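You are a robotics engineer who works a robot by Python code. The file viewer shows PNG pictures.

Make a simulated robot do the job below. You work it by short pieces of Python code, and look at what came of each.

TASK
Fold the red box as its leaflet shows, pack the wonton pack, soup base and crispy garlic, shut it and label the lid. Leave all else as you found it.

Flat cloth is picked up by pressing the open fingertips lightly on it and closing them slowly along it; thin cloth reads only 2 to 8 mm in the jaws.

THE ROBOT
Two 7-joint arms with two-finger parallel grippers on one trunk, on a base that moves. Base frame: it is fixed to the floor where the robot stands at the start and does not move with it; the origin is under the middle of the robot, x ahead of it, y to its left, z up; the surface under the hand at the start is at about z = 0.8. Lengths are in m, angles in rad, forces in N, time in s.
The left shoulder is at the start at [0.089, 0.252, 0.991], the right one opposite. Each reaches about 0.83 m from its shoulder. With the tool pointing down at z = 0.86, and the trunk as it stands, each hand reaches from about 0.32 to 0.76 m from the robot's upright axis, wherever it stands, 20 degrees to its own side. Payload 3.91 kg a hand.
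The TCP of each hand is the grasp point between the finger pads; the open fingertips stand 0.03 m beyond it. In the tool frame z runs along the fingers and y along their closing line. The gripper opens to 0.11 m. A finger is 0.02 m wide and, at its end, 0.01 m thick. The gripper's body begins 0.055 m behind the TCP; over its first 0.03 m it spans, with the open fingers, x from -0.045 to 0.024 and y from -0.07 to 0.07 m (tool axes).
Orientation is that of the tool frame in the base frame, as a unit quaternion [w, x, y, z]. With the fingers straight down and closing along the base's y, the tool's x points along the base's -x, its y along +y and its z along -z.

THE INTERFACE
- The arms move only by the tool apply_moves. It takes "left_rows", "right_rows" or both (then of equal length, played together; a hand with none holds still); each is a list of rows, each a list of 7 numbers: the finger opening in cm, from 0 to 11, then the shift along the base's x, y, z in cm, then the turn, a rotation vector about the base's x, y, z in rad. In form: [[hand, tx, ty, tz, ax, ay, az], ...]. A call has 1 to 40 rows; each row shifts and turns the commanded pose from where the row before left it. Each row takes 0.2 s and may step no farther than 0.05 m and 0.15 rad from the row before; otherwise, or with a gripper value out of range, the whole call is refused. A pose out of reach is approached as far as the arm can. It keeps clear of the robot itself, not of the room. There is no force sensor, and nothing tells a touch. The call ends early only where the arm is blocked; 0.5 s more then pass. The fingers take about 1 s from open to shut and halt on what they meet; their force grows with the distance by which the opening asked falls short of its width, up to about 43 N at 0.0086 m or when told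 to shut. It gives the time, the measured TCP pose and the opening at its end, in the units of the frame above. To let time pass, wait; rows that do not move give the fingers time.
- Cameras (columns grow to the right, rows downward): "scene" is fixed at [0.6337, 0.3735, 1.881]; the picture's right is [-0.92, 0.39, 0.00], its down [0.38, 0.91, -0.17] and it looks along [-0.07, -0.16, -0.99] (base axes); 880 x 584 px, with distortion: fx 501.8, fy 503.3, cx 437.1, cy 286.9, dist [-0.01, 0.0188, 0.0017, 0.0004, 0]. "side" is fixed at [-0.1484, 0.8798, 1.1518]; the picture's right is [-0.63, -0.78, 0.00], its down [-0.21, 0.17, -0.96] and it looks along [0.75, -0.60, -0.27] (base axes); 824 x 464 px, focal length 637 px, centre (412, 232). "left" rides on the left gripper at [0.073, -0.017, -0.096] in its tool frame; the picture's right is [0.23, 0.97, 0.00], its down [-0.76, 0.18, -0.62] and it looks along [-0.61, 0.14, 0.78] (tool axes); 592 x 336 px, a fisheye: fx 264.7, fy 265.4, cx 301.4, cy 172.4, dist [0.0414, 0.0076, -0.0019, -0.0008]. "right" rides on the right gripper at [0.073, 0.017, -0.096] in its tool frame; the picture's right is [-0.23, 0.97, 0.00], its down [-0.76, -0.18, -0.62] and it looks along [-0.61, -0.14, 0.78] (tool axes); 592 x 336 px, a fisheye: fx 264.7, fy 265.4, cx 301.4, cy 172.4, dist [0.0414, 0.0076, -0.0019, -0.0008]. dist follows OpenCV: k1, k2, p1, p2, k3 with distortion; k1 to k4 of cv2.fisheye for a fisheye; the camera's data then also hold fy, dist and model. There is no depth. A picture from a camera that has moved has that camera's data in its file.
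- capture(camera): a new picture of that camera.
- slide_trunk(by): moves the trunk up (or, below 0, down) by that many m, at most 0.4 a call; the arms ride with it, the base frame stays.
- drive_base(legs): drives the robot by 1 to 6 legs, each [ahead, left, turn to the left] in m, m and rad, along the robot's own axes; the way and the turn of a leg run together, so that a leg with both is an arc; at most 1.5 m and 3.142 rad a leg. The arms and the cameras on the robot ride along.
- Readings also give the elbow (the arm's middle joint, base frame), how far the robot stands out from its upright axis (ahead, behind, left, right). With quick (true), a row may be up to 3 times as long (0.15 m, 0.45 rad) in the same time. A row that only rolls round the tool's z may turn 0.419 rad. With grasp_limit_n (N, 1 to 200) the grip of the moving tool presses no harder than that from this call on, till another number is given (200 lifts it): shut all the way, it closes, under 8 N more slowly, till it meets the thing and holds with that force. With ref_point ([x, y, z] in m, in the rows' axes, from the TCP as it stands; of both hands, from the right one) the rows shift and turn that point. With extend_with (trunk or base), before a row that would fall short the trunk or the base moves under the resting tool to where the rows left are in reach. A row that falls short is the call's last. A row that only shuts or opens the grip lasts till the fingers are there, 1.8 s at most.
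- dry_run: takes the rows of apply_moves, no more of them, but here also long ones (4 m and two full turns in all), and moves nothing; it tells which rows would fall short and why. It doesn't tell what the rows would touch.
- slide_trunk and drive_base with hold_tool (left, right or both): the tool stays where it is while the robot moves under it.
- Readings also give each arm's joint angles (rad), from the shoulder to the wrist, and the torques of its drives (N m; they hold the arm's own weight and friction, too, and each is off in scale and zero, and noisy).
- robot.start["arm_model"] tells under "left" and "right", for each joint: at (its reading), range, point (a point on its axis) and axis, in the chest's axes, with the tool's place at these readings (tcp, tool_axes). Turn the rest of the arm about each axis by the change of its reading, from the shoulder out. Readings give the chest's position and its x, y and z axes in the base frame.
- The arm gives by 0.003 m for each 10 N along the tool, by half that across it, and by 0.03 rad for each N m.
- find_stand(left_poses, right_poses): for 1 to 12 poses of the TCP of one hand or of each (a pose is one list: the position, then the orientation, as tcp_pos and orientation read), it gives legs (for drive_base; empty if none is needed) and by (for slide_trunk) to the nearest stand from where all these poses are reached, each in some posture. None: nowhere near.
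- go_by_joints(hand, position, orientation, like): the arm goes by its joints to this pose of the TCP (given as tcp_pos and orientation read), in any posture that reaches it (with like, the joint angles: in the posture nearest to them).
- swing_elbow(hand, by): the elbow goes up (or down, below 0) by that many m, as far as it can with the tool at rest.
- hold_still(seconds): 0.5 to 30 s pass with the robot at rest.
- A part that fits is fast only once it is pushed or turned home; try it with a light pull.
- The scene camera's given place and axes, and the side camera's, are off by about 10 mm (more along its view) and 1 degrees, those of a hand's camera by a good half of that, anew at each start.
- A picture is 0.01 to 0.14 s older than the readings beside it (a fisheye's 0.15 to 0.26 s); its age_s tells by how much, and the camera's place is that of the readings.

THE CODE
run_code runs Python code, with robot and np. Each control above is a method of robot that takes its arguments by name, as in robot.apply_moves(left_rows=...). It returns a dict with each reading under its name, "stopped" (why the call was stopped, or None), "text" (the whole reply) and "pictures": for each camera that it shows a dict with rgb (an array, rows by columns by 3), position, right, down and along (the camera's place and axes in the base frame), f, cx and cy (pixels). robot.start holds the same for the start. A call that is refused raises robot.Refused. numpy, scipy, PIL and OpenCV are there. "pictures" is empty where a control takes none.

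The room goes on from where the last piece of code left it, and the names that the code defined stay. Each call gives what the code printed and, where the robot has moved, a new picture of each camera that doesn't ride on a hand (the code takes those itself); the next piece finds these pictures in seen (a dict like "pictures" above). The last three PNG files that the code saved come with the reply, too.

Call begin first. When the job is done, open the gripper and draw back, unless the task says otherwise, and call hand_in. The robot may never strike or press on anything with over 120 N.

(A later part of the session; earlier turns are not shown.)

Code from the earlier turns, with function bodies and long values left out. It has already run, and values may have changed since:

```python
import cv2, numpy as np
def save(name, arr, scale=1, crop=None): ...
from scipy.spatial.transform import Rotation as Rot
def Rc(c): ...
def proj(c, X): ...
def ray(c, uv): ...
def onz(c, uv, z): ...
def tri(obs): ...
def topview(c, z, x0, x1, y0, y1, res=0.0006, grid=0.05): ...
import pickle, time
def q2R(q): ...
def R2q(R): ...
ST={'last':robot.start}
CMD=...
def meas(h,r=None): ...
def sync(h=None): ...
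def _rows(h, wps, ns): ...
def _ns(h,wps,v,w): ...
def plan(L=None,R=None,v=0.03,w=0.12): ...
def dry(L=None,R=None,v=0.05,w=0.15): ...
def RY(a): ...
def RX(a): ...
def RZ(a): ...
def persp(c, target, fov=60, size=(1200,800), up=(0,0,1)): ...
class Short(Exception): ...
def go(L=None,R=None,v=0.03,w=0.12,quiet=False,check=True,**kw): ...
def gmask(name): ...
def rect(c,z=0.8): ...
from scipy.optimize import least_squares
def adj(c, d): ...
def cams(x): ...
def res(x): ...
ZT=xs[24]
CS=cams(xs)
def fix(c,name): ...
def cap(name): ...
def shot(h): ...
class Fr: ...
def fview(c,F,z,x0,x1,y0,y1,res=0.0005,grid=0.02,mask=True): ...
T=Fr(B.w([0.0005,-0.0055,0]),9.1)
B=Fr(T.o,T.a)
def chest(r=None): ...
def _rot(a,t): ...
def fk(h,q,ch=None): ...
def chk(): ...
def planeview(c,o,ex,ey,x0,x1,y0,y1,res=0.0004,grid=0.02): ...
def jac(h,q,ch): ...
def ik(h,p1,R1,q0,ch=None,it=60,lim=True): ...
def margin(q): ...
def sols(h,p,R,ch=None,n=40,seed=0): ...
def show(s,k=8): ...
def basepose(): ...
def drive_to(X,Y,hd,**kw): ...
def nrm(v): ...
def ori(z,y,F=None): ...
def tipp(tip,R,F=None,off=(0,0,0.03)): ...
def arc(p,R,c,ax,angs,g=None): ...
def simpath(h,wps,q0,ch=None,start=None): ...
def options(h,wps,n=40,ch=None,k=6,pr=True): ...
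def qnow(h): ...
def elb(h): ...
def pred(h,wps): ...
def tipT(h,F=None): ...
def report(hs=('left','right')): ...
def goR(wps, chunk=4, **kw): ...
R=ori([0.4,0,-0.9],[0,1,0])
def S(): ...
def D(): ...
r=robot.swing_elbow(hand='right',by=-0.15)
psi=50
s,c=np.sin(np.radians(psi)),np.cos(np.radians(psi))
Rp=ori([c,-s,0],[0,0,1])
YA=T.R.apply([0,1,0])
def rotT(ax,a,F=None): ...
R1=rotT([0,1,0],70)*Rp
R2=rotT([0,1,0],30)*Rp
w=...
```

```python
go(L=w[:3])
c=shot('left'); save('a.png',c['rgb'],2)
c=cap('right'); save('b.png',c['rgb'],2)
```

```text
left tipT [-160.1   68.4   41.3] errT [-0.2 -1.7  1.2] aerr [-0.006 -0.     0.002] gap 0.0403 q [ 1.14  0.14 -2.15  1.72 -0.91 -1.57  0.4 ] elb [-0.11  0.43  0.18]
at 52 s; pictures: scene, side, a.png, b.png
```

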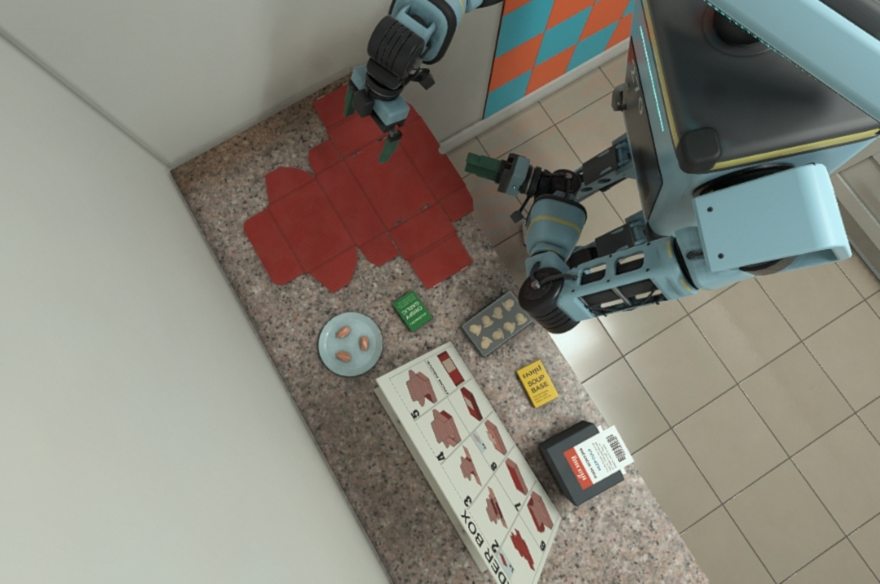

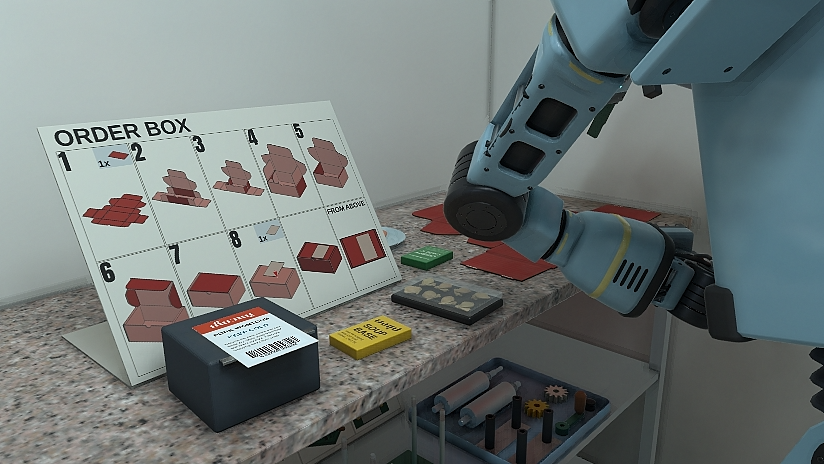

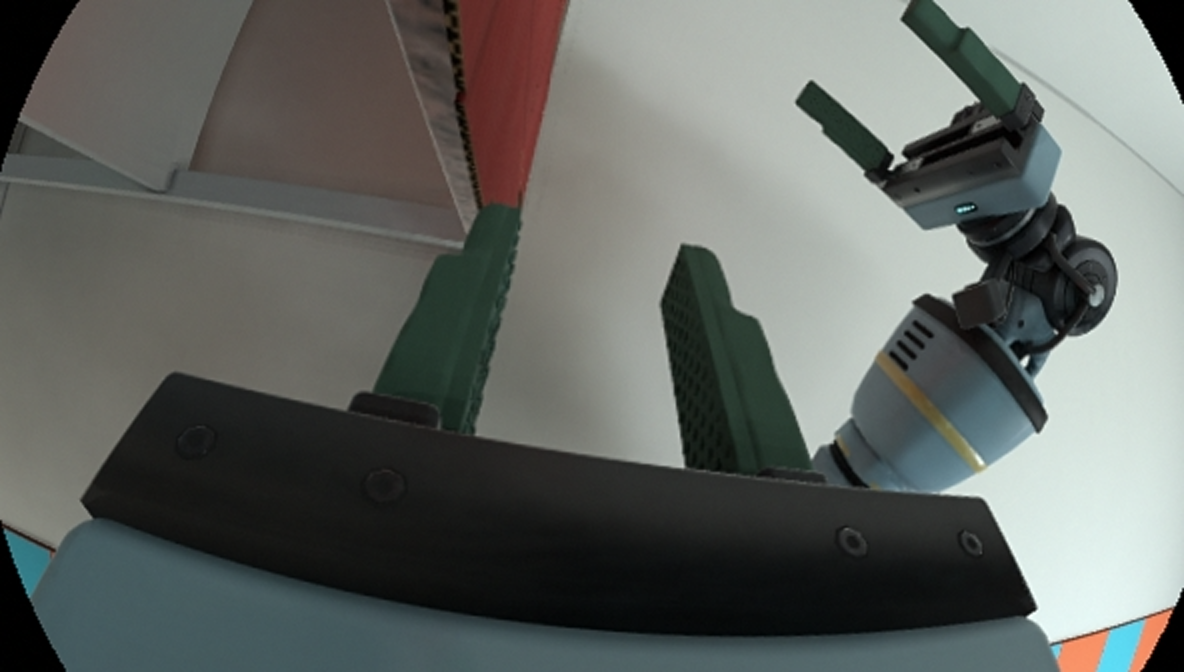

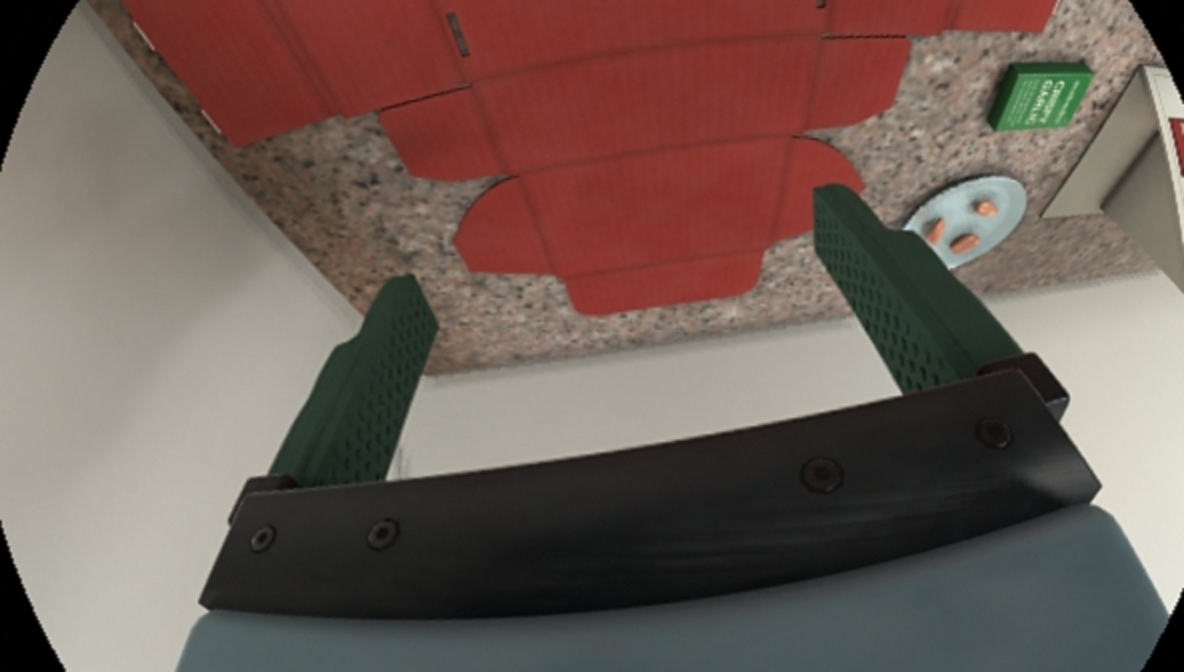

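```python
# box model: name:(parent, hinge point (flat), hinge axis (fold inward = +), polygon flat mm)
def mir(poly): return [(x,-y) for x,y in poly]
def mirx(poly): return [(-x,y) for x,y in poly]
ear=[(68,99),(68,162),(125,162),(139,135),(140,99)]
wing=[(145,92),(152,115),(170,140),(198,160),(241,160),(264,92)]
PAN={'base':(None,None,None,[(-65,-103),(-65,103),(65,103),(65,-103)]),
 'front':('base',(-65,0),(0,1,0),[(-65,-99),(-142,-99),(-142,99),(-65,99)]),
 'back':('base',(65,0),(0,-1,0),[(65,-99),(143,-99),(143,99),(65,99)]),
 'earFL':('front',(0,99),(1,0,0),mirx(ear)),'earFR':('front',(0,-99),(-1,0,0),mir(mirx(ear))),
 'earBL':('back',(0,99),(1,0,0),ear),'earBR':('back',(0,-99),(-1,0,0),mir(ear)),
 'lid':('back',(143,0),(0,-1,0),[(143,-92),(270,-92),(270,92),(143,92)]),
 'wingL':('lid',(0,92),(1,0,0),wing),'wingR':('lid',(0,-92),(-1,0,0),mir(wing)),
 'tuck':('lid',(270,0),(0,-1,0),[(270,-88),(325,-88),(337,-82),(342,-68),(342,68),(337,82),(325,88),(270,88)]),
 'outL':('base',(0,103),(1,0,0),[(-67,103),(-67,181),(67,181),(67,103)]),
 'topL':('outL',(0,181),(1,0,0),[(-63,181),(-63,188),(63,188),(63,181)]),
 'inL':('topL',(0,188),(1,0,0),[(-63,188),(-61,262.5),(61,262.5),(63,188)]),
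 'outR':('base',(0,-103),(-1,0,0),mir([(-67,103),(-67,181),(67,181),(67,103)])),
 'topR':('outR',(0,-181),(-1,0,0),mir([(-63,181),(-63,188),(63,188),(63,181)])),
 'inR':('topR',(0,-188),(-1,0,0),mir([(-63,188),(-61,262.5),(61,262.5),(63,188)]))}
HZ=0.0012
def xf(name,ang):
    par,hp,ax,_=PAN[name]
    if par is None: return np.eye(3),np.array([0,0,HZ])
    M,t=xf(par,ang); Q=_rot(np.array(ax,float),np.radians(ang.get(name,0))); h=np.array([hp[0],hp[1],0])/1000
    return M@Q, M@(h-Q@h)+t
def ppt(name,xy,ang,n=0):
    M,t=xf(name,ang); xy=np.asarray(xy,float)/1000
    P_=np.concatenate([xy,np.full(xy.shape[:-1]+(1,),n/1000)],-1); return P_@M.T+t
def overlay(c,F,ang,scale=2,crop=None,only=None,col=(0,255,0)):
    im=cv2.resize(c['rgb'],None,fx=scale,fy=scale,interpolation=cv2.INTER_CUBIC); ov=im.copy()
    for n in (only or PAN):
        P_=F.w(ppt(n,PAN[n][3]+PAN[n][3][:1],ang))
        Q=np.concatenate([np.linspace(a,b,12) for a,b in zip(P_[:-1],P_[1:])])
        d=Q-c['position']; ok=(d@c['along'])/np.linalg.norm(d,axis=1)>0.2
        uv=(proj(c,Q)+0.5)*scale-0.5
        for i in range(len(Q)-1):
            if ok[i] and ok[i+1]: cv2.line(ov,tuple(np.int32(uv[i]*16)),tuple(np.int32(uv[i+1]*16)),col,1,cv2.LINE_AA,4)
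    im=cv2.addWeighted(im,0.4,ov,0.6,0)
    if crop: im=im[int(crop[1]*scale):int(crop[3]*scale),int(crop[0]*scale):int(crop[2]*scale)]
    return im
ANG={}
go(L=[(tipp([-0.16,0.07,0.001],Rp),Rp,3),(tipp([-0.127,0.03,0.001],Rp),Rp,3)],v=0.015)
c=shot('left'); save('a.png',overlay(c,B,ANG))
go(L=[(None,None,0)]); 
c=shot('left'); report(['left']); save('b.png',overlay(c,B,ANG))
```

```text
left tipT [-124.6   29.9   -0.2] errT [ 2.3 -0.2 -1.3] aerr [-0.006 -0.     0.002] gap 0.0301 q [ 1.11  0.06 -2.12  1.43 -0.9  -1.42  0.55] elb [-0.12  0.41  0.18]
left tipT [-124.1   30.1    1.6] errT [2.9 0.1 0.4] aerr [-0.004 -0.007  0.001] gap 0.0022 q [ 1.12  0.07 -2.12  1.43 -0.9  -1.42  0.54] elb [-0.12  0.41  0.18]
left tipT [-124.1   30.1    1.5] errT [2.9 0.1 0.3] aerr [-0.004 -0.007  0.001] gap 0.0022 q [ 1.12  0.07 -2.12  1.43 -0.9  -1.42  0.54] elb [-0.12  0.41  0.18]
at 56 s; pictures: scene, side, a.png, b.png
```

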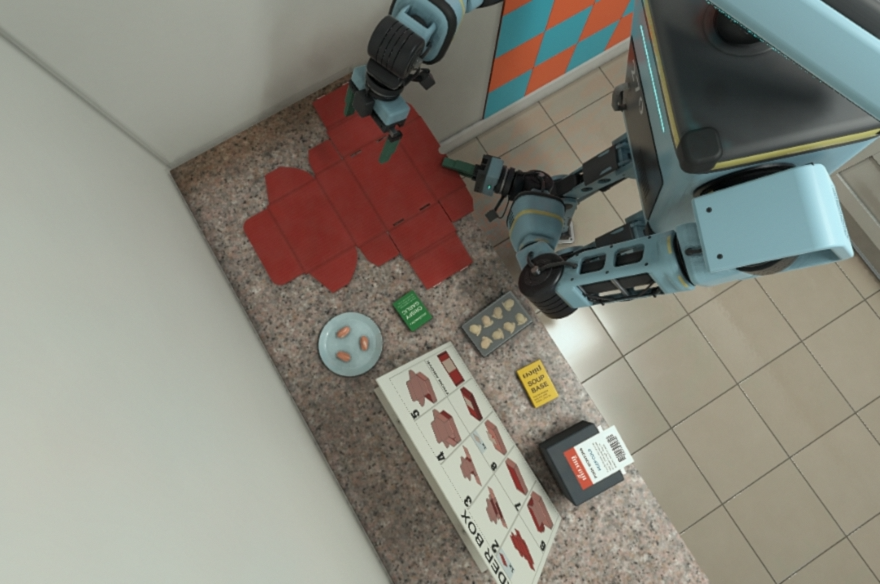

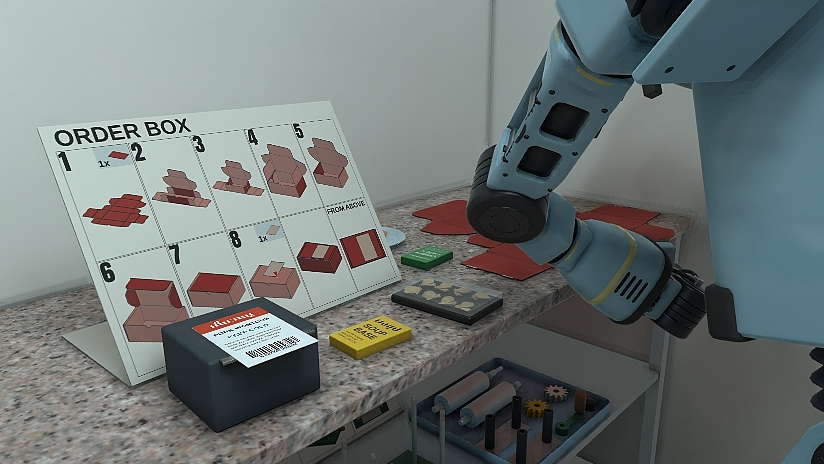

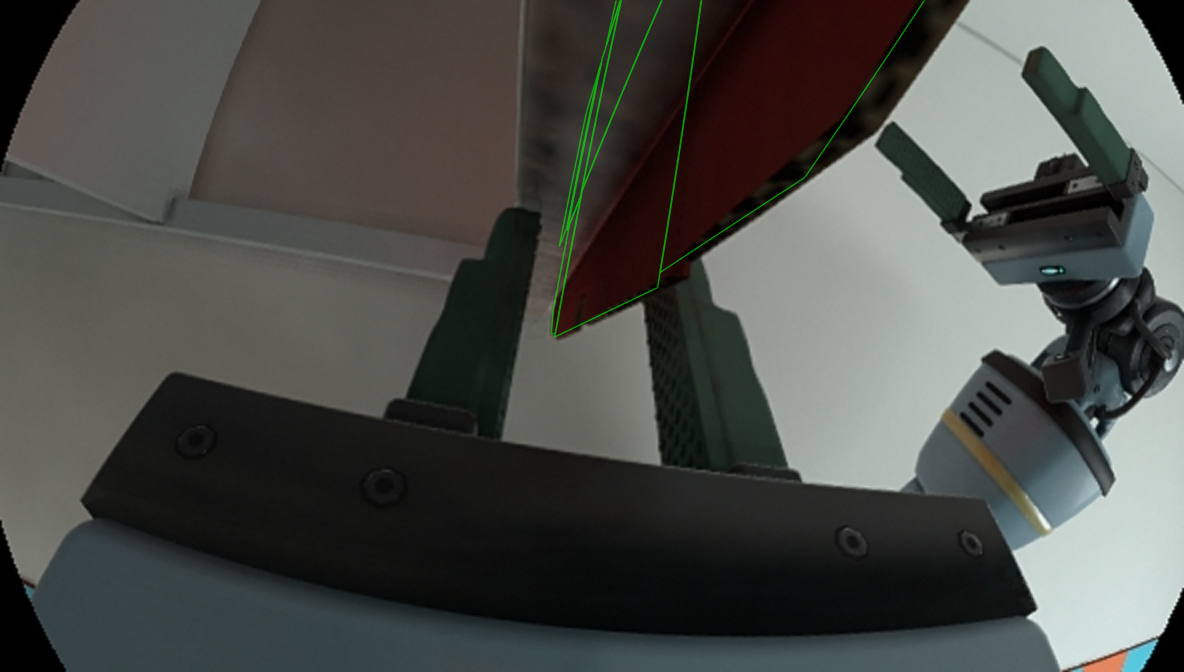

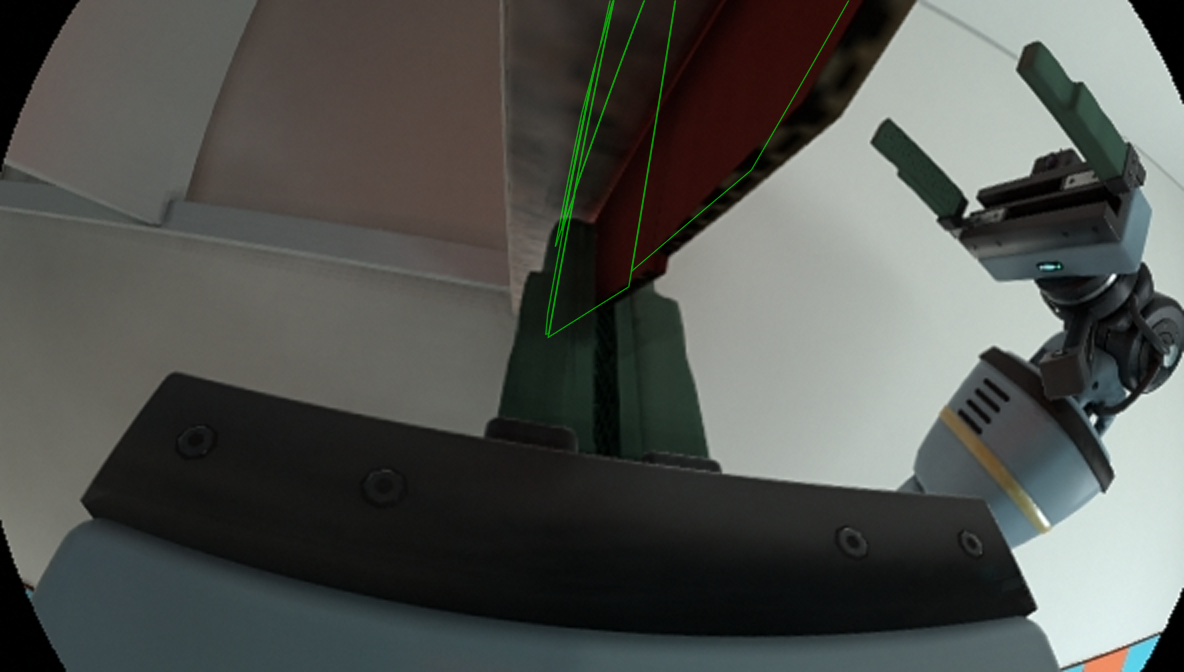

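```python
def lin(h): return CMD[h]['p'].copy(),CMD[h]['R']
pv=T.w([-0.0675,0,0.002])
p0,R0_=lin('left'); p0=p0+[0,0,0.001]
go(L=arc(p0,R0_,pv,YA,np.arange(0,61,5)),v=0.02,w=0.1)
ANG={'front':60}
c=shot('left'); save('a.png',overlay(c,B,ANG))
def views(F=None,ang=None,sc=(230,50,560,340),sd=(380,60,760,340),name='v.png',ov=True):
    F=F or B; ang=ANG if ang is None else ang
    a=overlay(cap('scene'),F,ang,3,sc,only=None if ov else ['base']); b=overlay(cap('side'),F,ang,3,sd,only=None if ov else ['base'])
    h=max(a.shape[0],b.shape[0]); pad=lambda x:np.pad(x,((0,h-x.shape[0]),(0,0),(0,0)))
    save(name,np.hstack([pad(a),pad(b)]))
views()
```

```text
left tipT [-96.9  30.7  54.6] errT [0.3 0.6 1.1] aerr [ 0.005 -0.008 -0.003] gap 0.0027 q [ 1.35  0.36 -1.77  1.89  0.01 -0.93  0.68] elb [-0.04  0.47  0.25]
at 59 s; pictures: scene, side, a.png
```

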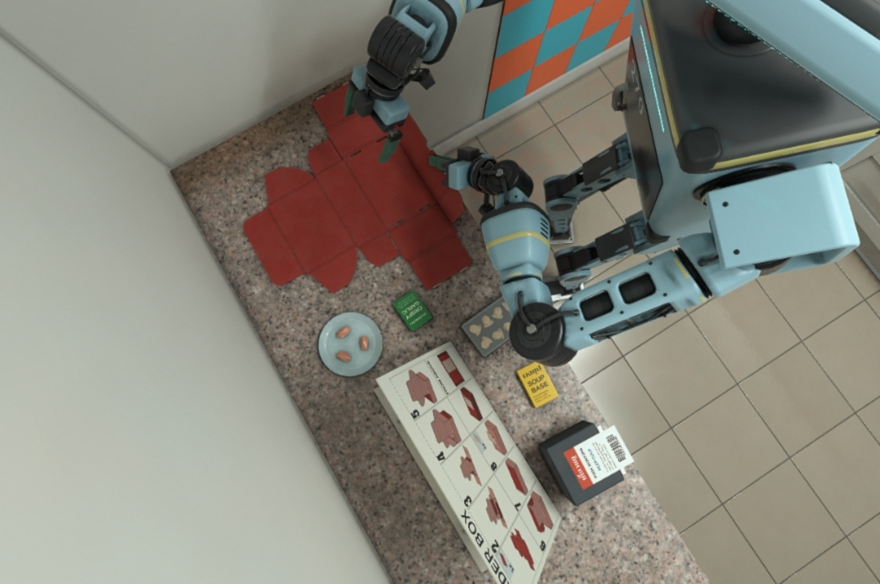

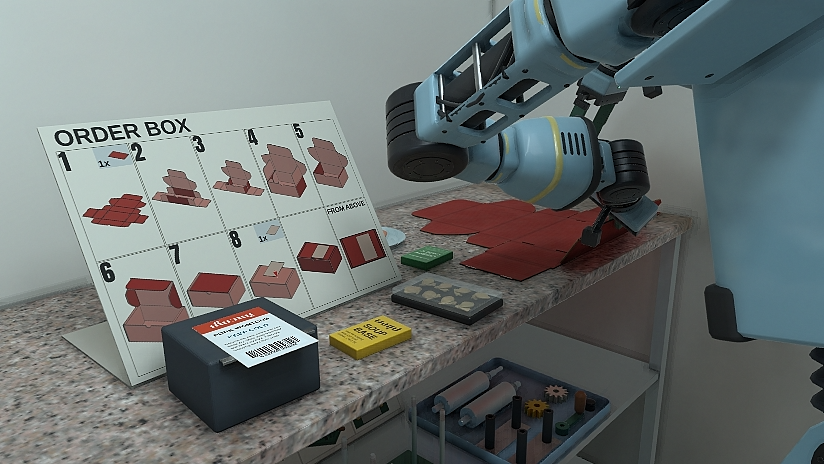

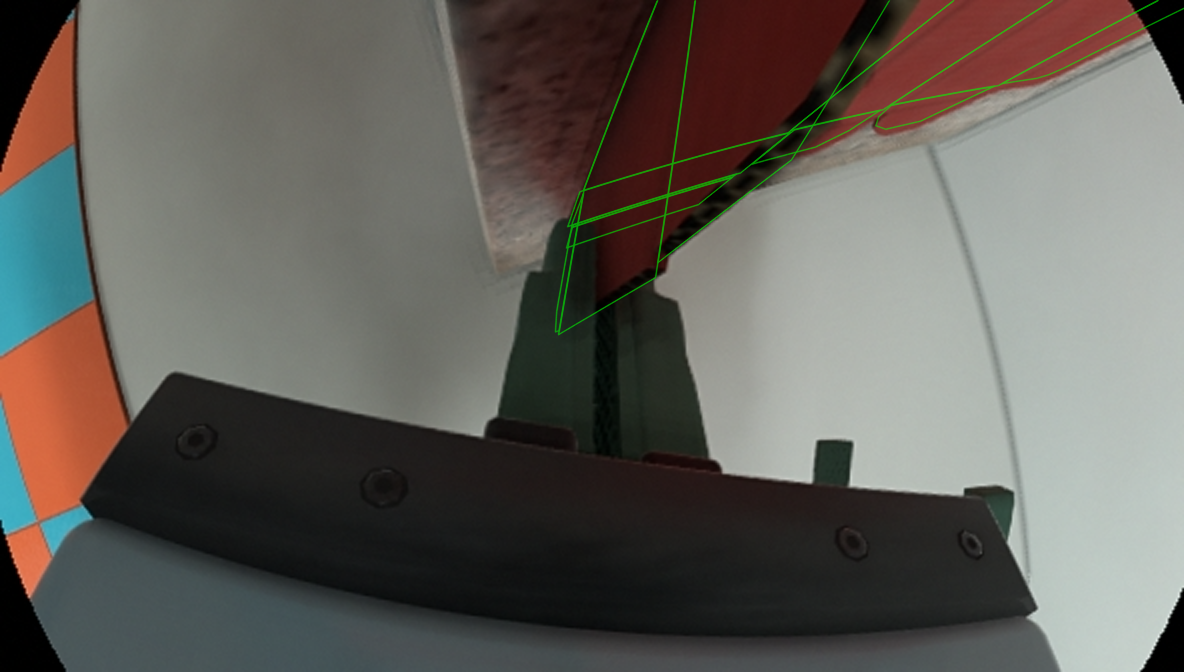

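View /workdir/runs/start0/v.png

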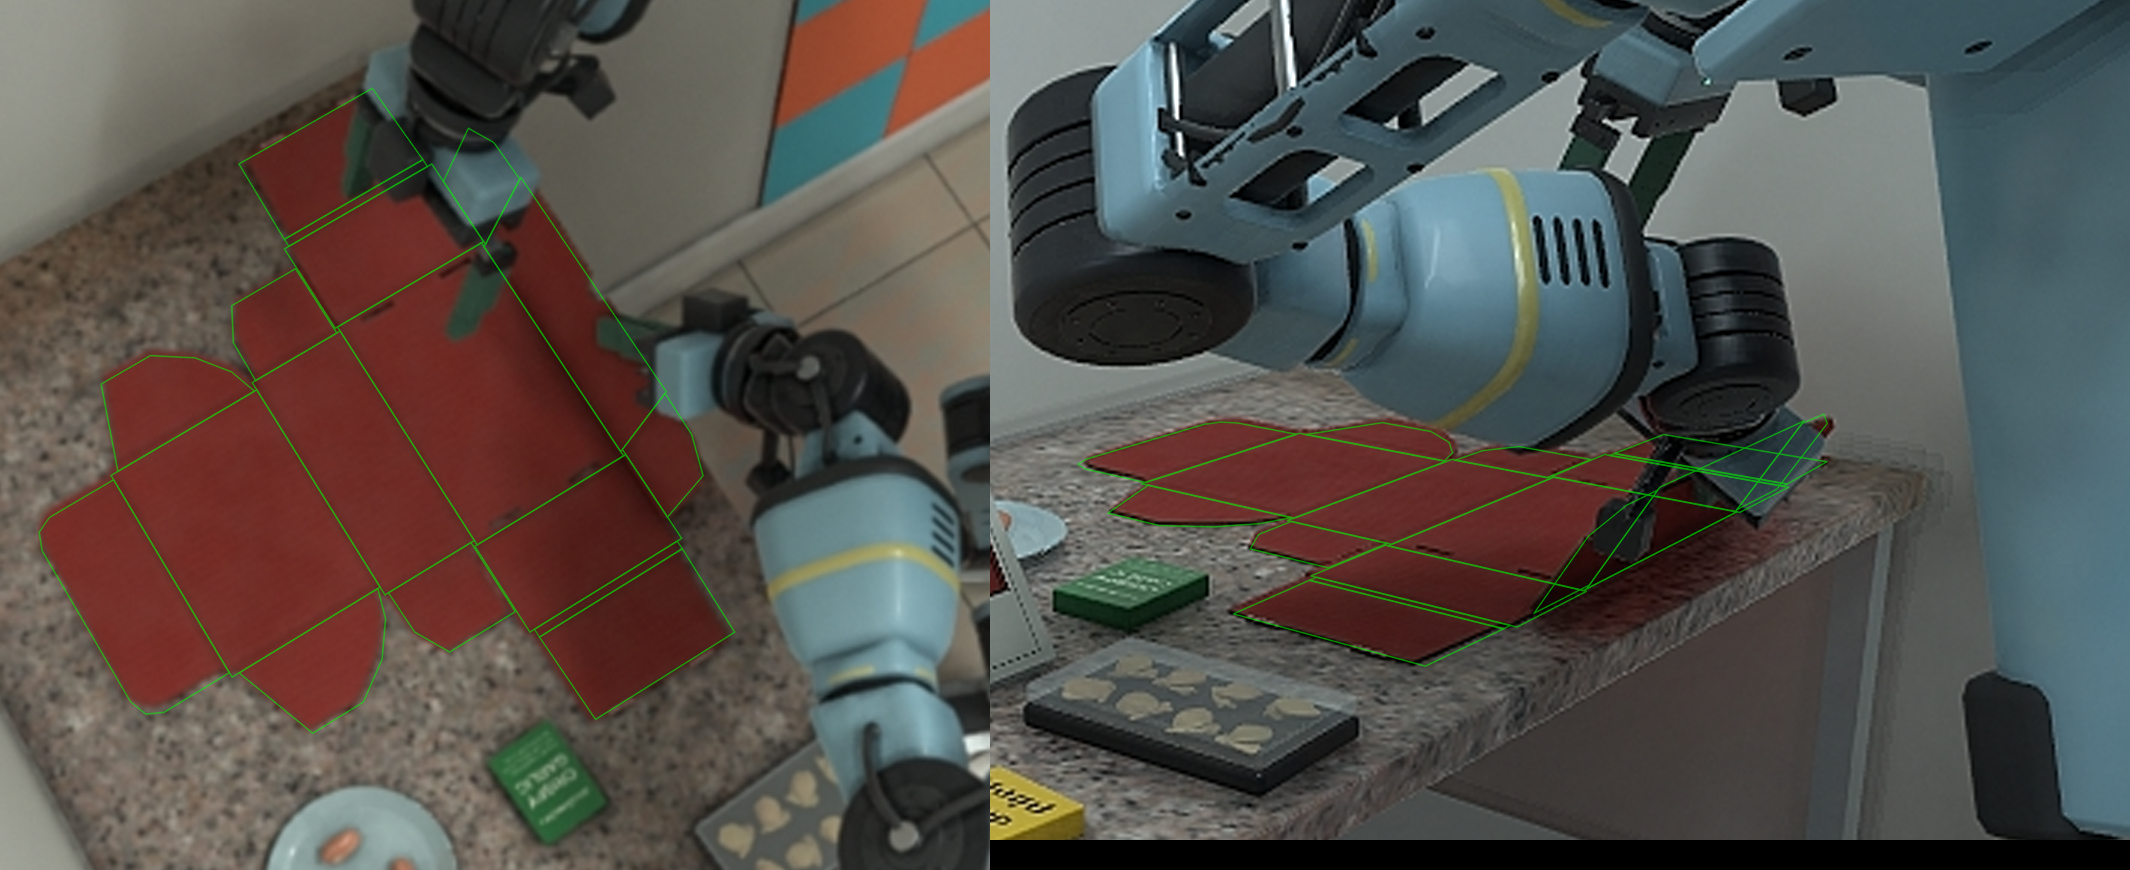

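```python
def views(F=None,ang=None,sc=(230,50,530,340),sd=(380,60,720,340),name='v.png',ov=True,k=2.6):
    F=F or B; ang=ANG if ang is None else ang
    a=overlay(cap('scene'),F,ang,k,sc,only=None if ov else ['base']); b=overlay(cap('side'),F,ang,k,sd,only=None if ov else ['base'])
    h=max(a.shape[0],b.shape[0]); pad=lambda x:np.pad(x,((0,h-x.shape[0]),(0,0),(0,0)))
    save(name,np.hstack([pad(a),pad(b)]))
go(R=[(CMD['right']['p']+[0,0,0.02],None,0)])
go(L=arc(p0,R0_,pv,YA,np.arange(65,106,5)),v=0.02,w=0.1)
c=shot('left'); a=overlay(c,B,{'front':105},1.5)
go(L=[(None,None,7)])
ST['last']=robot.hold_still(seconds=1.5)
c=shot('left'); b=overlay(c,B,{'front':90},1.5); save('a.png',np.hstack([a,b]))
ANG={'front':90}; views()
```

```text
right tipT [ 19.7 -30.9 198.4] errT [-1.7  1.   0.8] aerr [-0.002  0.003  0.001] gap 0.0004 q [ 1.39  0.38 -0.92  1.63 -2.24  1.64 -2.7 ] elb [-0.32 -0.16  0.29]
left tipT [-52.8  29.2  62.8] errT [-0.7 -0.7  3.3] aerr [-0.005 -0.     0.002] gap 0.0024 q [ 1.94  0.24 -2.37  1.59  1.42  0.12  0.52] elb [-0.01  0.42  0.41]
left tipT [-51.1  30.4  61.1] errT [0.8 0.4 1.7] aerr [ 0.002 -0.003  0.002] gap 0.0697 q [ 1.93  0.24 -2.36  1.59  1.42  0.1   0.51] elb [-0.01  0.42  0.41]
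at 66 s; pictures: scene, side, a.png, v.png
```

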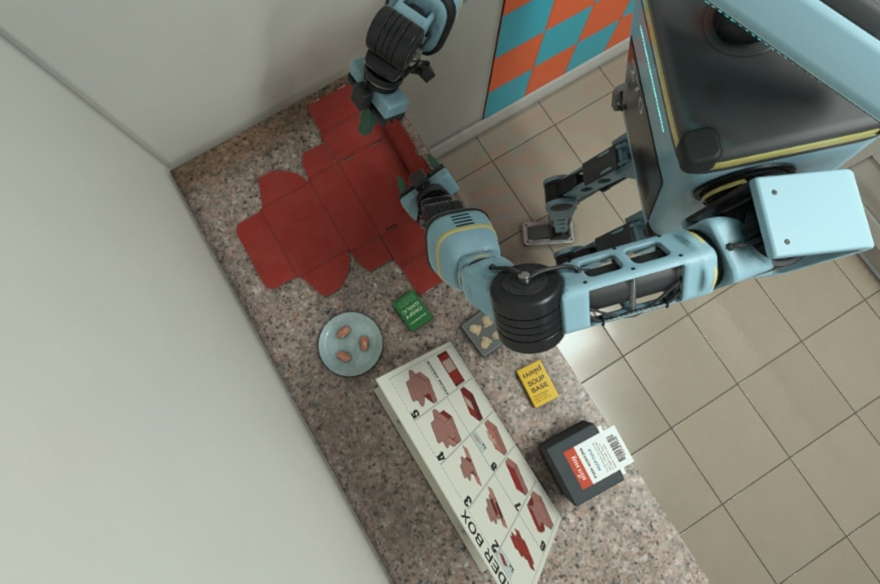

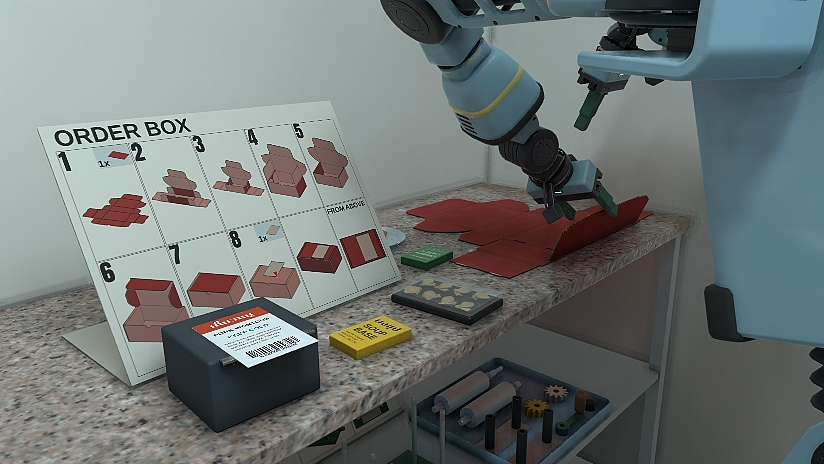

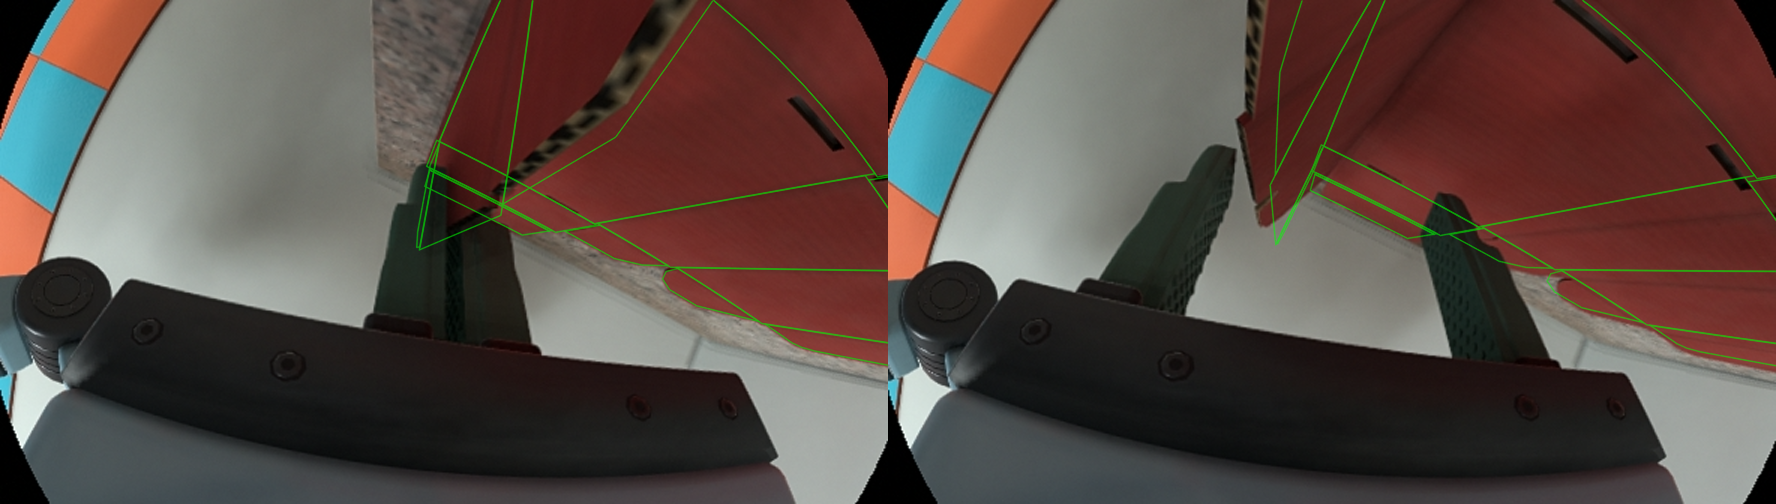

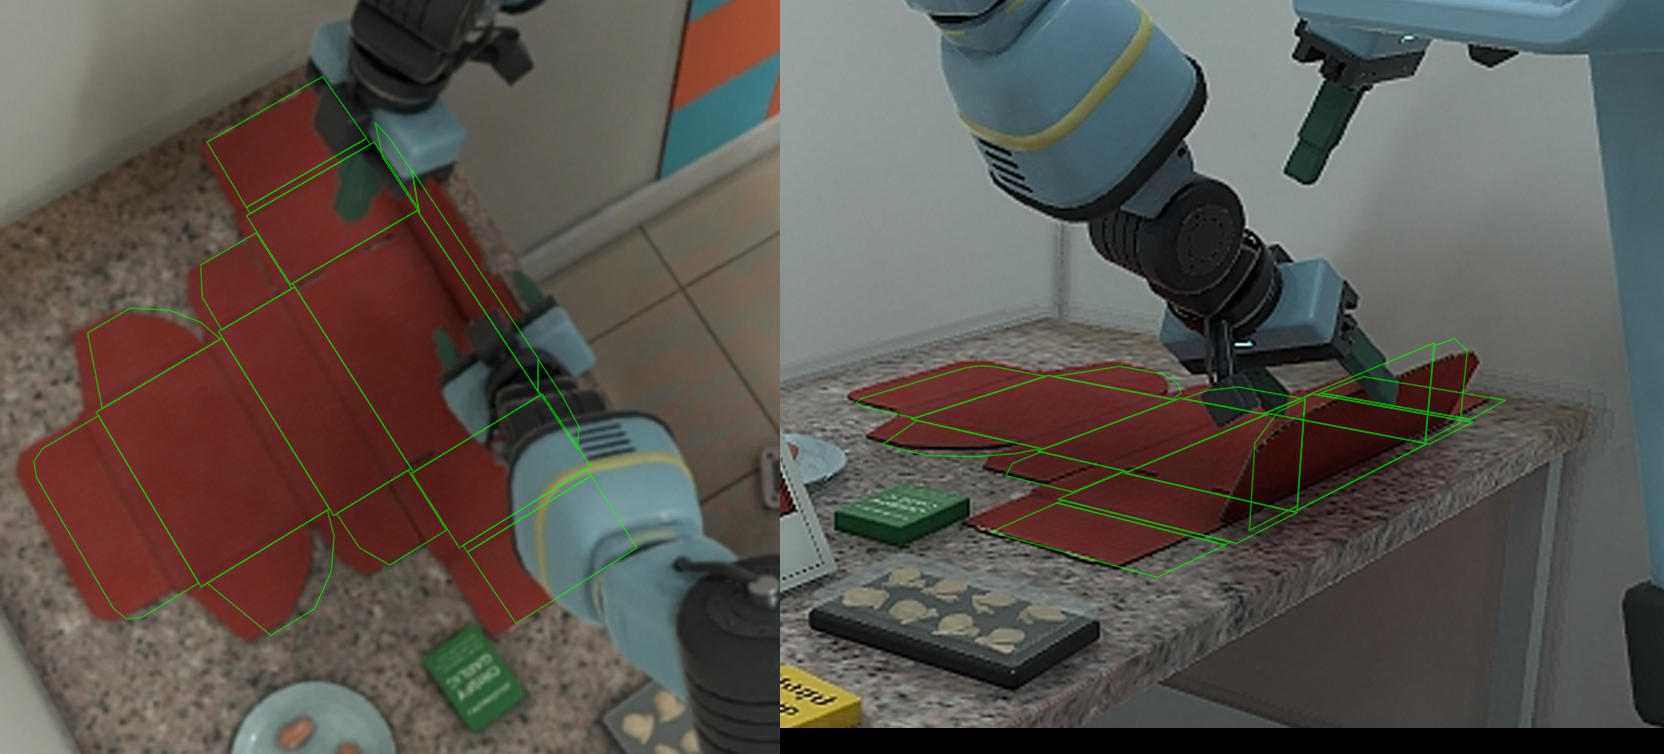

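```python
from scipy.ndimage import map_coordinates
def redness(c):
    if 'red' not in c:
        a=cv2.GaussianBlur(c['rgb'].astype(np.float32),(0,0),0.6)
        c['red']=np.clip((a[...,0]+3)/(a[...,1]+a[...,2]+6),0.5,1.35)
    return c['red']
class St:
    def __init__(s,X=0,Y=0,a=0,z=0,rx=0,ry=0,**ang):
        s.d=dict(X=X,Y=Y,a=a,z=z,rx=rx,ry=ry); s.d.update({k:0.0 for k in PAN if k!='base'}); s.d.update(ang)
    def copy(s,**kw): o=St(); o.d=dict(s.d); o.d.update(kw); return o
    @property
    def F(s):
        d=s.d; F=Fr(T.w([d['X']/1000,d['Y']/1000,d['z']/1000]),T.a+d['a']); F.R=F.R*RY(d['ry'])*RX(d['rx']); return F
    def pt(s,name,xy,n=0): return s.F.w(ppt(name,xy,s.d,n))
    def __repr__(s): return ' '.join('%s=%.1f'%(k,v) for k,v in s.d.items() if abs(v)>0.05)
SAMP={}
for n in PAN:
    P_=np.array(PAN[n][3]+PAN[n][3][:1],float); pts=[];nn=[]
    cen=P_[:-1].mean(0)
    for a,b in zip(P_[:-1],P_[1:]):
        L_=np.linalg.norm(b-a); k=max(1,int(L_/9)); t=(np.arange(k)+0.5)/k
        for tt in t: pts.append(a+(b-a)*tt); nn.append((b-a)/L_)
    SAMP[n]=(np.array(pts),np.array(nn))
def allpts(s):
    F=s.F; return np.concatenate([F.w(ppt(n,SAMP[n][0],s.d)) for n in PAN])
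def alltan(s):
    F=s.F; return np.concatenate([F.w(ppt(n,SAMP[n][0]+SAMP[n][1],s.d)) for n in PAN])
OWN=np.concatenate([[n]*len(SAMP[n][0]) for n in PAN])
def silh(c,s,k=2):
    m=np.zeros((c['rgb'].shape[0]*k,c['rgb'].shape[1]*k),np.uint8)
    for n in PAN:
        P_=s.pt(n,PAN[n][3]+PAN[n][3][:1]); Q=np.concatenate([np.linspace(a,b,8) for a,b in zip(P_[:-1],P_[1:])])
        uv=np.clip((proj(c,Q)+0.5)*k-0.5,-5000,5000); cv2.fillPoly(m,[np.int32(uv*16)],1,cv2.LINE_8,4)
    return cv2.morphologyEx(m,cv2.MORPH_CLOSE,np.ones((5,5),np.uint8))
def fit(s,cams,free,rngs=(14,8,4,3),extra=(),pr=True):
    s=s.copy(); s0=s.copy()
    for rg in rngs:
        obs=[]; P_=allpts(s); Pt=alltan(s)
        for c in cams:
            uv=proj(c,P_); t=proj(c,Pt)-uv; t/=np.linalg.norm(t,axis=1,keepdims=True)+1e-9; nv=np.stack([t[:,1],-t[:,0]],1)
            m=silh(c,s); g=lambda q:map_coordinates(m,[(q[:,1]+0.5)*2,(q[:,0]+0.5)*2],order=0,cval=1)
            a,b=g(uv+2*nv),g(uv-2*nv); H_,W_=c['rgb'].shape[:2]
            ok=(a!=b)&(uv[:,0]>3)&(uv[:,0]<W_-4)&(uv[:,1]>3)&(uv[:,1]<H_-4)
            nv[a>b]*=-1; idx=np.where(ok)[0]
            dist=np.linalg.norm(P_[idx]-c['position'],axis=1); pxmm=c['f']/dist/1000
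            rr=int(rg*(2 if c['name'] in('left','right') else 1))
            ds=np.arange(-rr-2,rr+2.01,0.25); Q=uv[idx,None]+ds[None,:,None]*nv[idx,None]
            pf=map_coordinates(redness(c),[Q[...,1],Q[...,0]],order=1,mode='nearest')
            col=np.stack([map_coordinates(c['rgb'][...,j].astype(float),[Q[...,1],Q[...,0]],order=1,mode='nearest') for j in range(3)],-1)
            gr=pf[:,:-12]-pf[:,12:]; dd=ds[6:-6]
            j=np.argmax(gr*np.exp(-0.5*(dd/(1.2*rr))**2),1); ar=np.arange(len(idx))
            oc=col[ar,np.minimum(j+16,len(ds)-1)]
            robotc=(oc[:,2]>oc[:,0]+14)|((oc[:,1]>oc[:,0]+10)&(oc.sum(1)<260))|(oc.sum(1)<130)&(np.abs(oc[:,0]-oc[:,2])<8)
            good=(gr[ar,j]>0.22)&(pf[ar,j]>1.0)&~robotc
            obs.append((c,idx[good],uv[idx[good]]+dd[j[good],None]*nv[idx[good]],nv[idx[good]],np.sqrt(0.6**2+(pxmm[good]*1.2)**2)))
        def f(x):
            ss=s.copy(**dict(zip(free,x))); P2=allpts(ss)
            r=[((proj(c,P2[i])-q)*nv).sum(1)/sg for c,i,q,nv,sg in obs]
            r+=[(proj(c,ss.pt(n,xy))-np.array(q))*1.5 for c,n,xy,q in extra]
            r.append((x-np.array([s0.d[k] for k in free]))/30)
            return np.concatenate(r)
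        so=least_squares(f,[s.d[k]+1e-3 for k in free],loss='cauchy',f_scale=max(1,rg/4),max_nfev=12,diff_step=None,x_scale=1.0)
        s=s.copy(**dict(zip(free,so.x)))
    if pr:
        sd=np.sqrt(np.diag(np.linalg.inv(so.jac.T@so.jac)))
        print('fit',' '.join('%s=%.1f(%.1f)'%(k,s.d[k],e) for k,e in zip(free,sd)),'n',[len(o[1]) for o in obs],'med',round(float(np.median(np.abs(so.fun))),2))
    return s
def vw(s,cs=None,sc=(230,50,530,340),sd=(380,40,720,330),name='v.png',k=2.6,ov=True):
    cs=cs or [cap('scene'),cap('side')]
    a=overlay(cs[0],s.F,s.d,k,sc,only=None if ov else ['base']); b=overlay(cs[1],s.F,s.d,k,sd,only=None if ov else ['base'])
    h=max(a.shape[0],b.shape[0]); pad=lambda x:np.pad(x,((0,h-x.shape[0]),(0,0),(0,0)))
    save(name,np.hstack([pad(a),pad(b)]))
cs=[cap('scene'),cap('side')]; cl=cap('left')
t=time.time()
s=fit(St(X=15,front=60),cs+[cl],['X','Y','a','front','earFL','earFR']); print(time.time()-t)
vw(s,cs); save('a.png',overlay(cl,s.F,s.d))
s00=fit(St(),[CS[0],CS[1],CS[4],CS[3]],['X','Y','a','z'])
```

```text
fit X=16.7(0.3) Y=0.9(0.4) a=-1.6(0.1) front=68.8(0.5) earFL=-2.5(1.2) earFR=-0.6(0.7) n [148, 214, 92] med 0.59
0.9229445457458496
fit X=-0.3(0.1) Y=-0.2(0.2) a=-1.0(0.0) z=0.3(0.2) n [213, 156, 124, 143] med 0.32
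at 66 s; pictures: v.png, a.png
```

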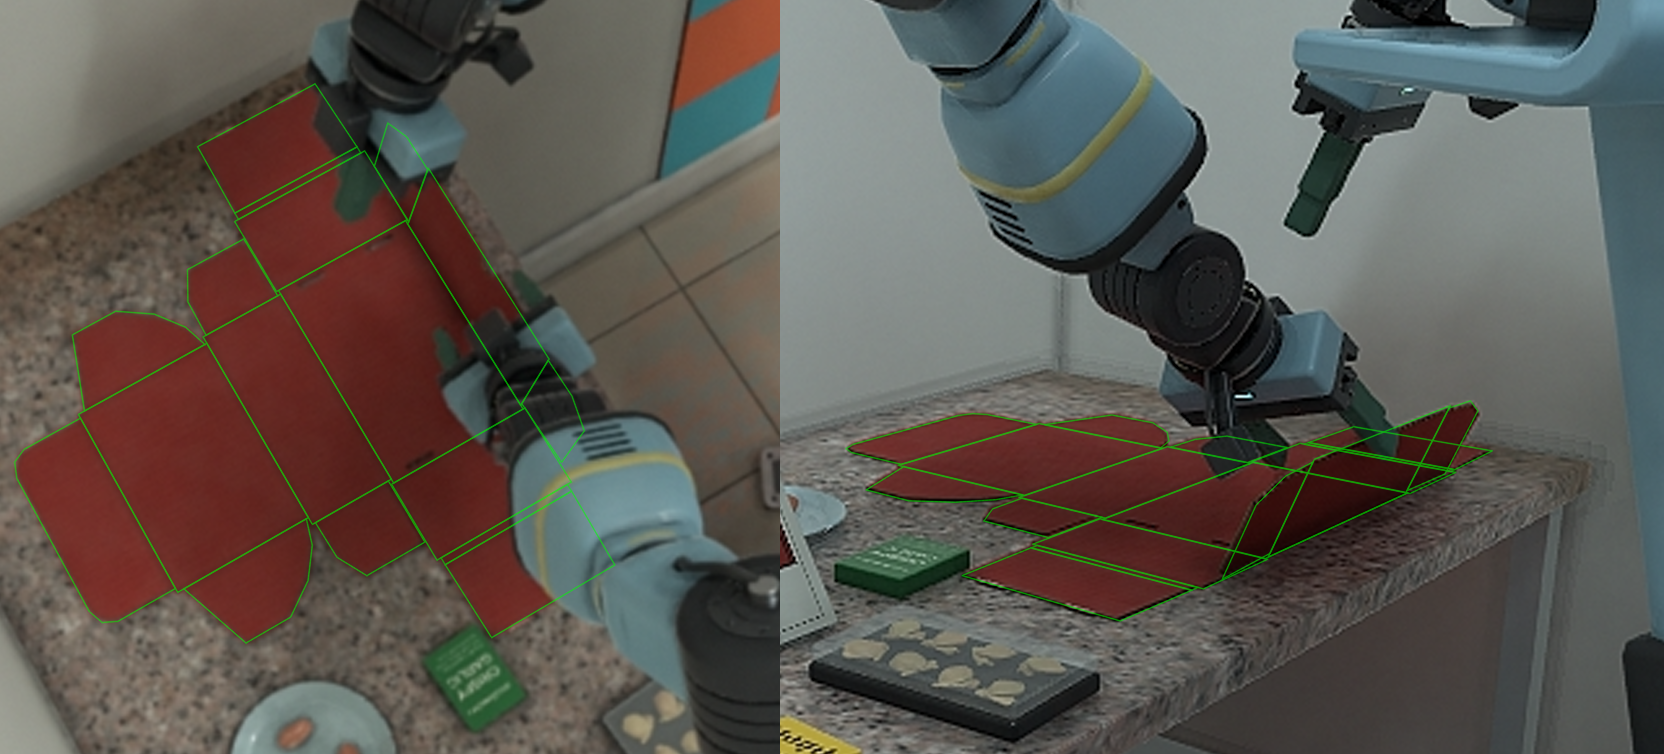

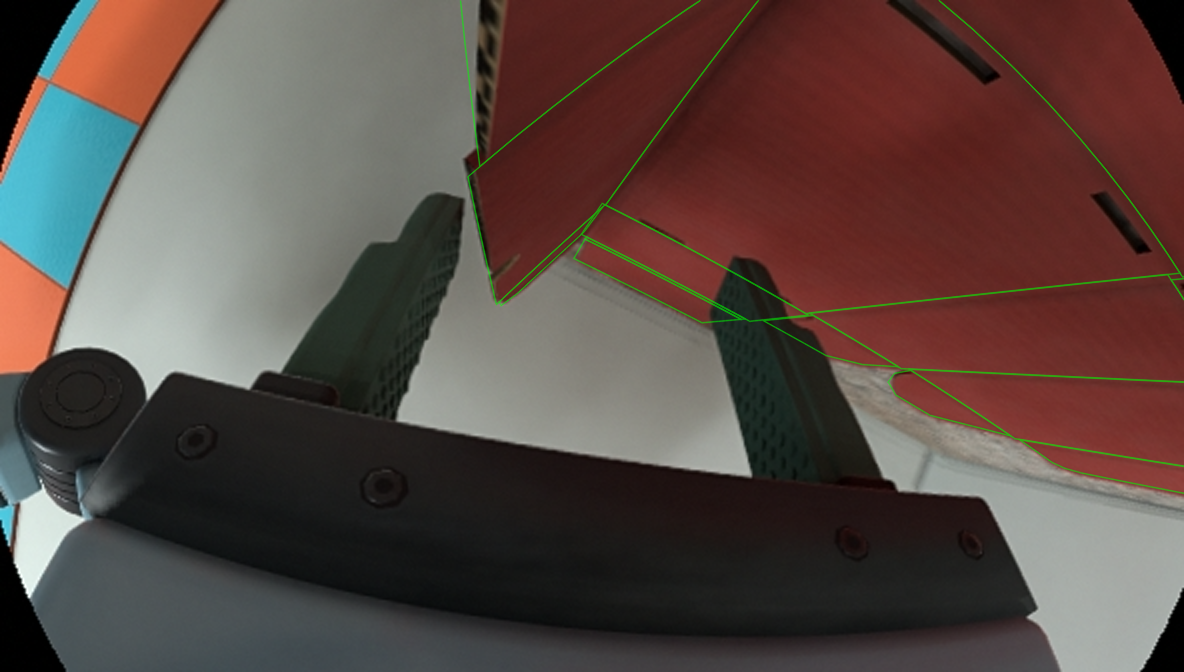

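```python
def gpose(s,name,xy,ap,sg=1,n=0,tilt=0):
    # tip at flat xy (mm) of the panel, approach direction ap (flat), tool y = sg * inside normal
    M,t=xf(name,s.d); F=s.F
    z=nrm([ap[0],ap[1],0]); y=np.array([0,0,sg],float)
    if tilt: z=z*np.cos(np.radians(tilt))-np.array([0,0,1])*np.sin(np.radians(tilt))
    R=ori(M@z,M@y,F); return s.pt(name,xy,n)-R.apply([0,0,0.03]),R
def back(h,d): p,R=lin(h); return p-R.apply([0,0,d])
def look(s,free,hands=(),show=True,**kw):
    ST['last']=robot.hold_still(seconds=0.5)
    cs=[cap('scene'),cap('side')]; hc=[cap(h) for h in hands]
    s=fit(s,cs+hc,free) if free else s
    if show:
        vw(s,cs,**kw)
        if hc: save('h.png',np.hstack([overlay(c,s.F,s.d,1.5 if len(hc)>1 else 2) for c in hc]))
    ST['cams']=cs+hc
    return s
go(L=[(CMD['left']['p']+[0,0,0.03],None,7)],v=0.01)
s=look(s,['X','Y','a','front'],['left'],show=False)
AP=(np.cos(np.radians(50)),-np.sin(np.radians(50)))
p,R=gpose(s,'front',(-108,30),AP)
for amax in (125,135):
    w=[gpose(s.copy(front=a),'front',(-108,30),AP)+(None,) for a in np.arange(70,amax+1,5)]
    pred('left',w)
```

```text
left tipT [-50.5  30.9  89.3] errT [ 1.4  0.9 -0.1] aerr [ 0.001 -0.006  0.003] gap 0.0697 q [ 2.01  0.25 -2.36  1.66  1.45  0.09  0.53] elb [-0.01  0.43  0.44]
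fit X=16.8(0.2) Y=0.8(0.4) a=-1.6(0.1) front=68.8(0.3) n [147, 231, 105] med 0.58
left pred ok True 16 m0.00 q [ 1.86  0.11 -2.57  1.18  0.76  0.66  1.53] elb [-0.02  0.38  0.38] minY 0.38
left pred ok True 18 m0.00 q [ 1.76  0.08 -2.57  0.98  0.69  0.86  1.74] elb [-0.03  0.38  0.35] minY 0.38
at 68 s; pictures: scene, side
```

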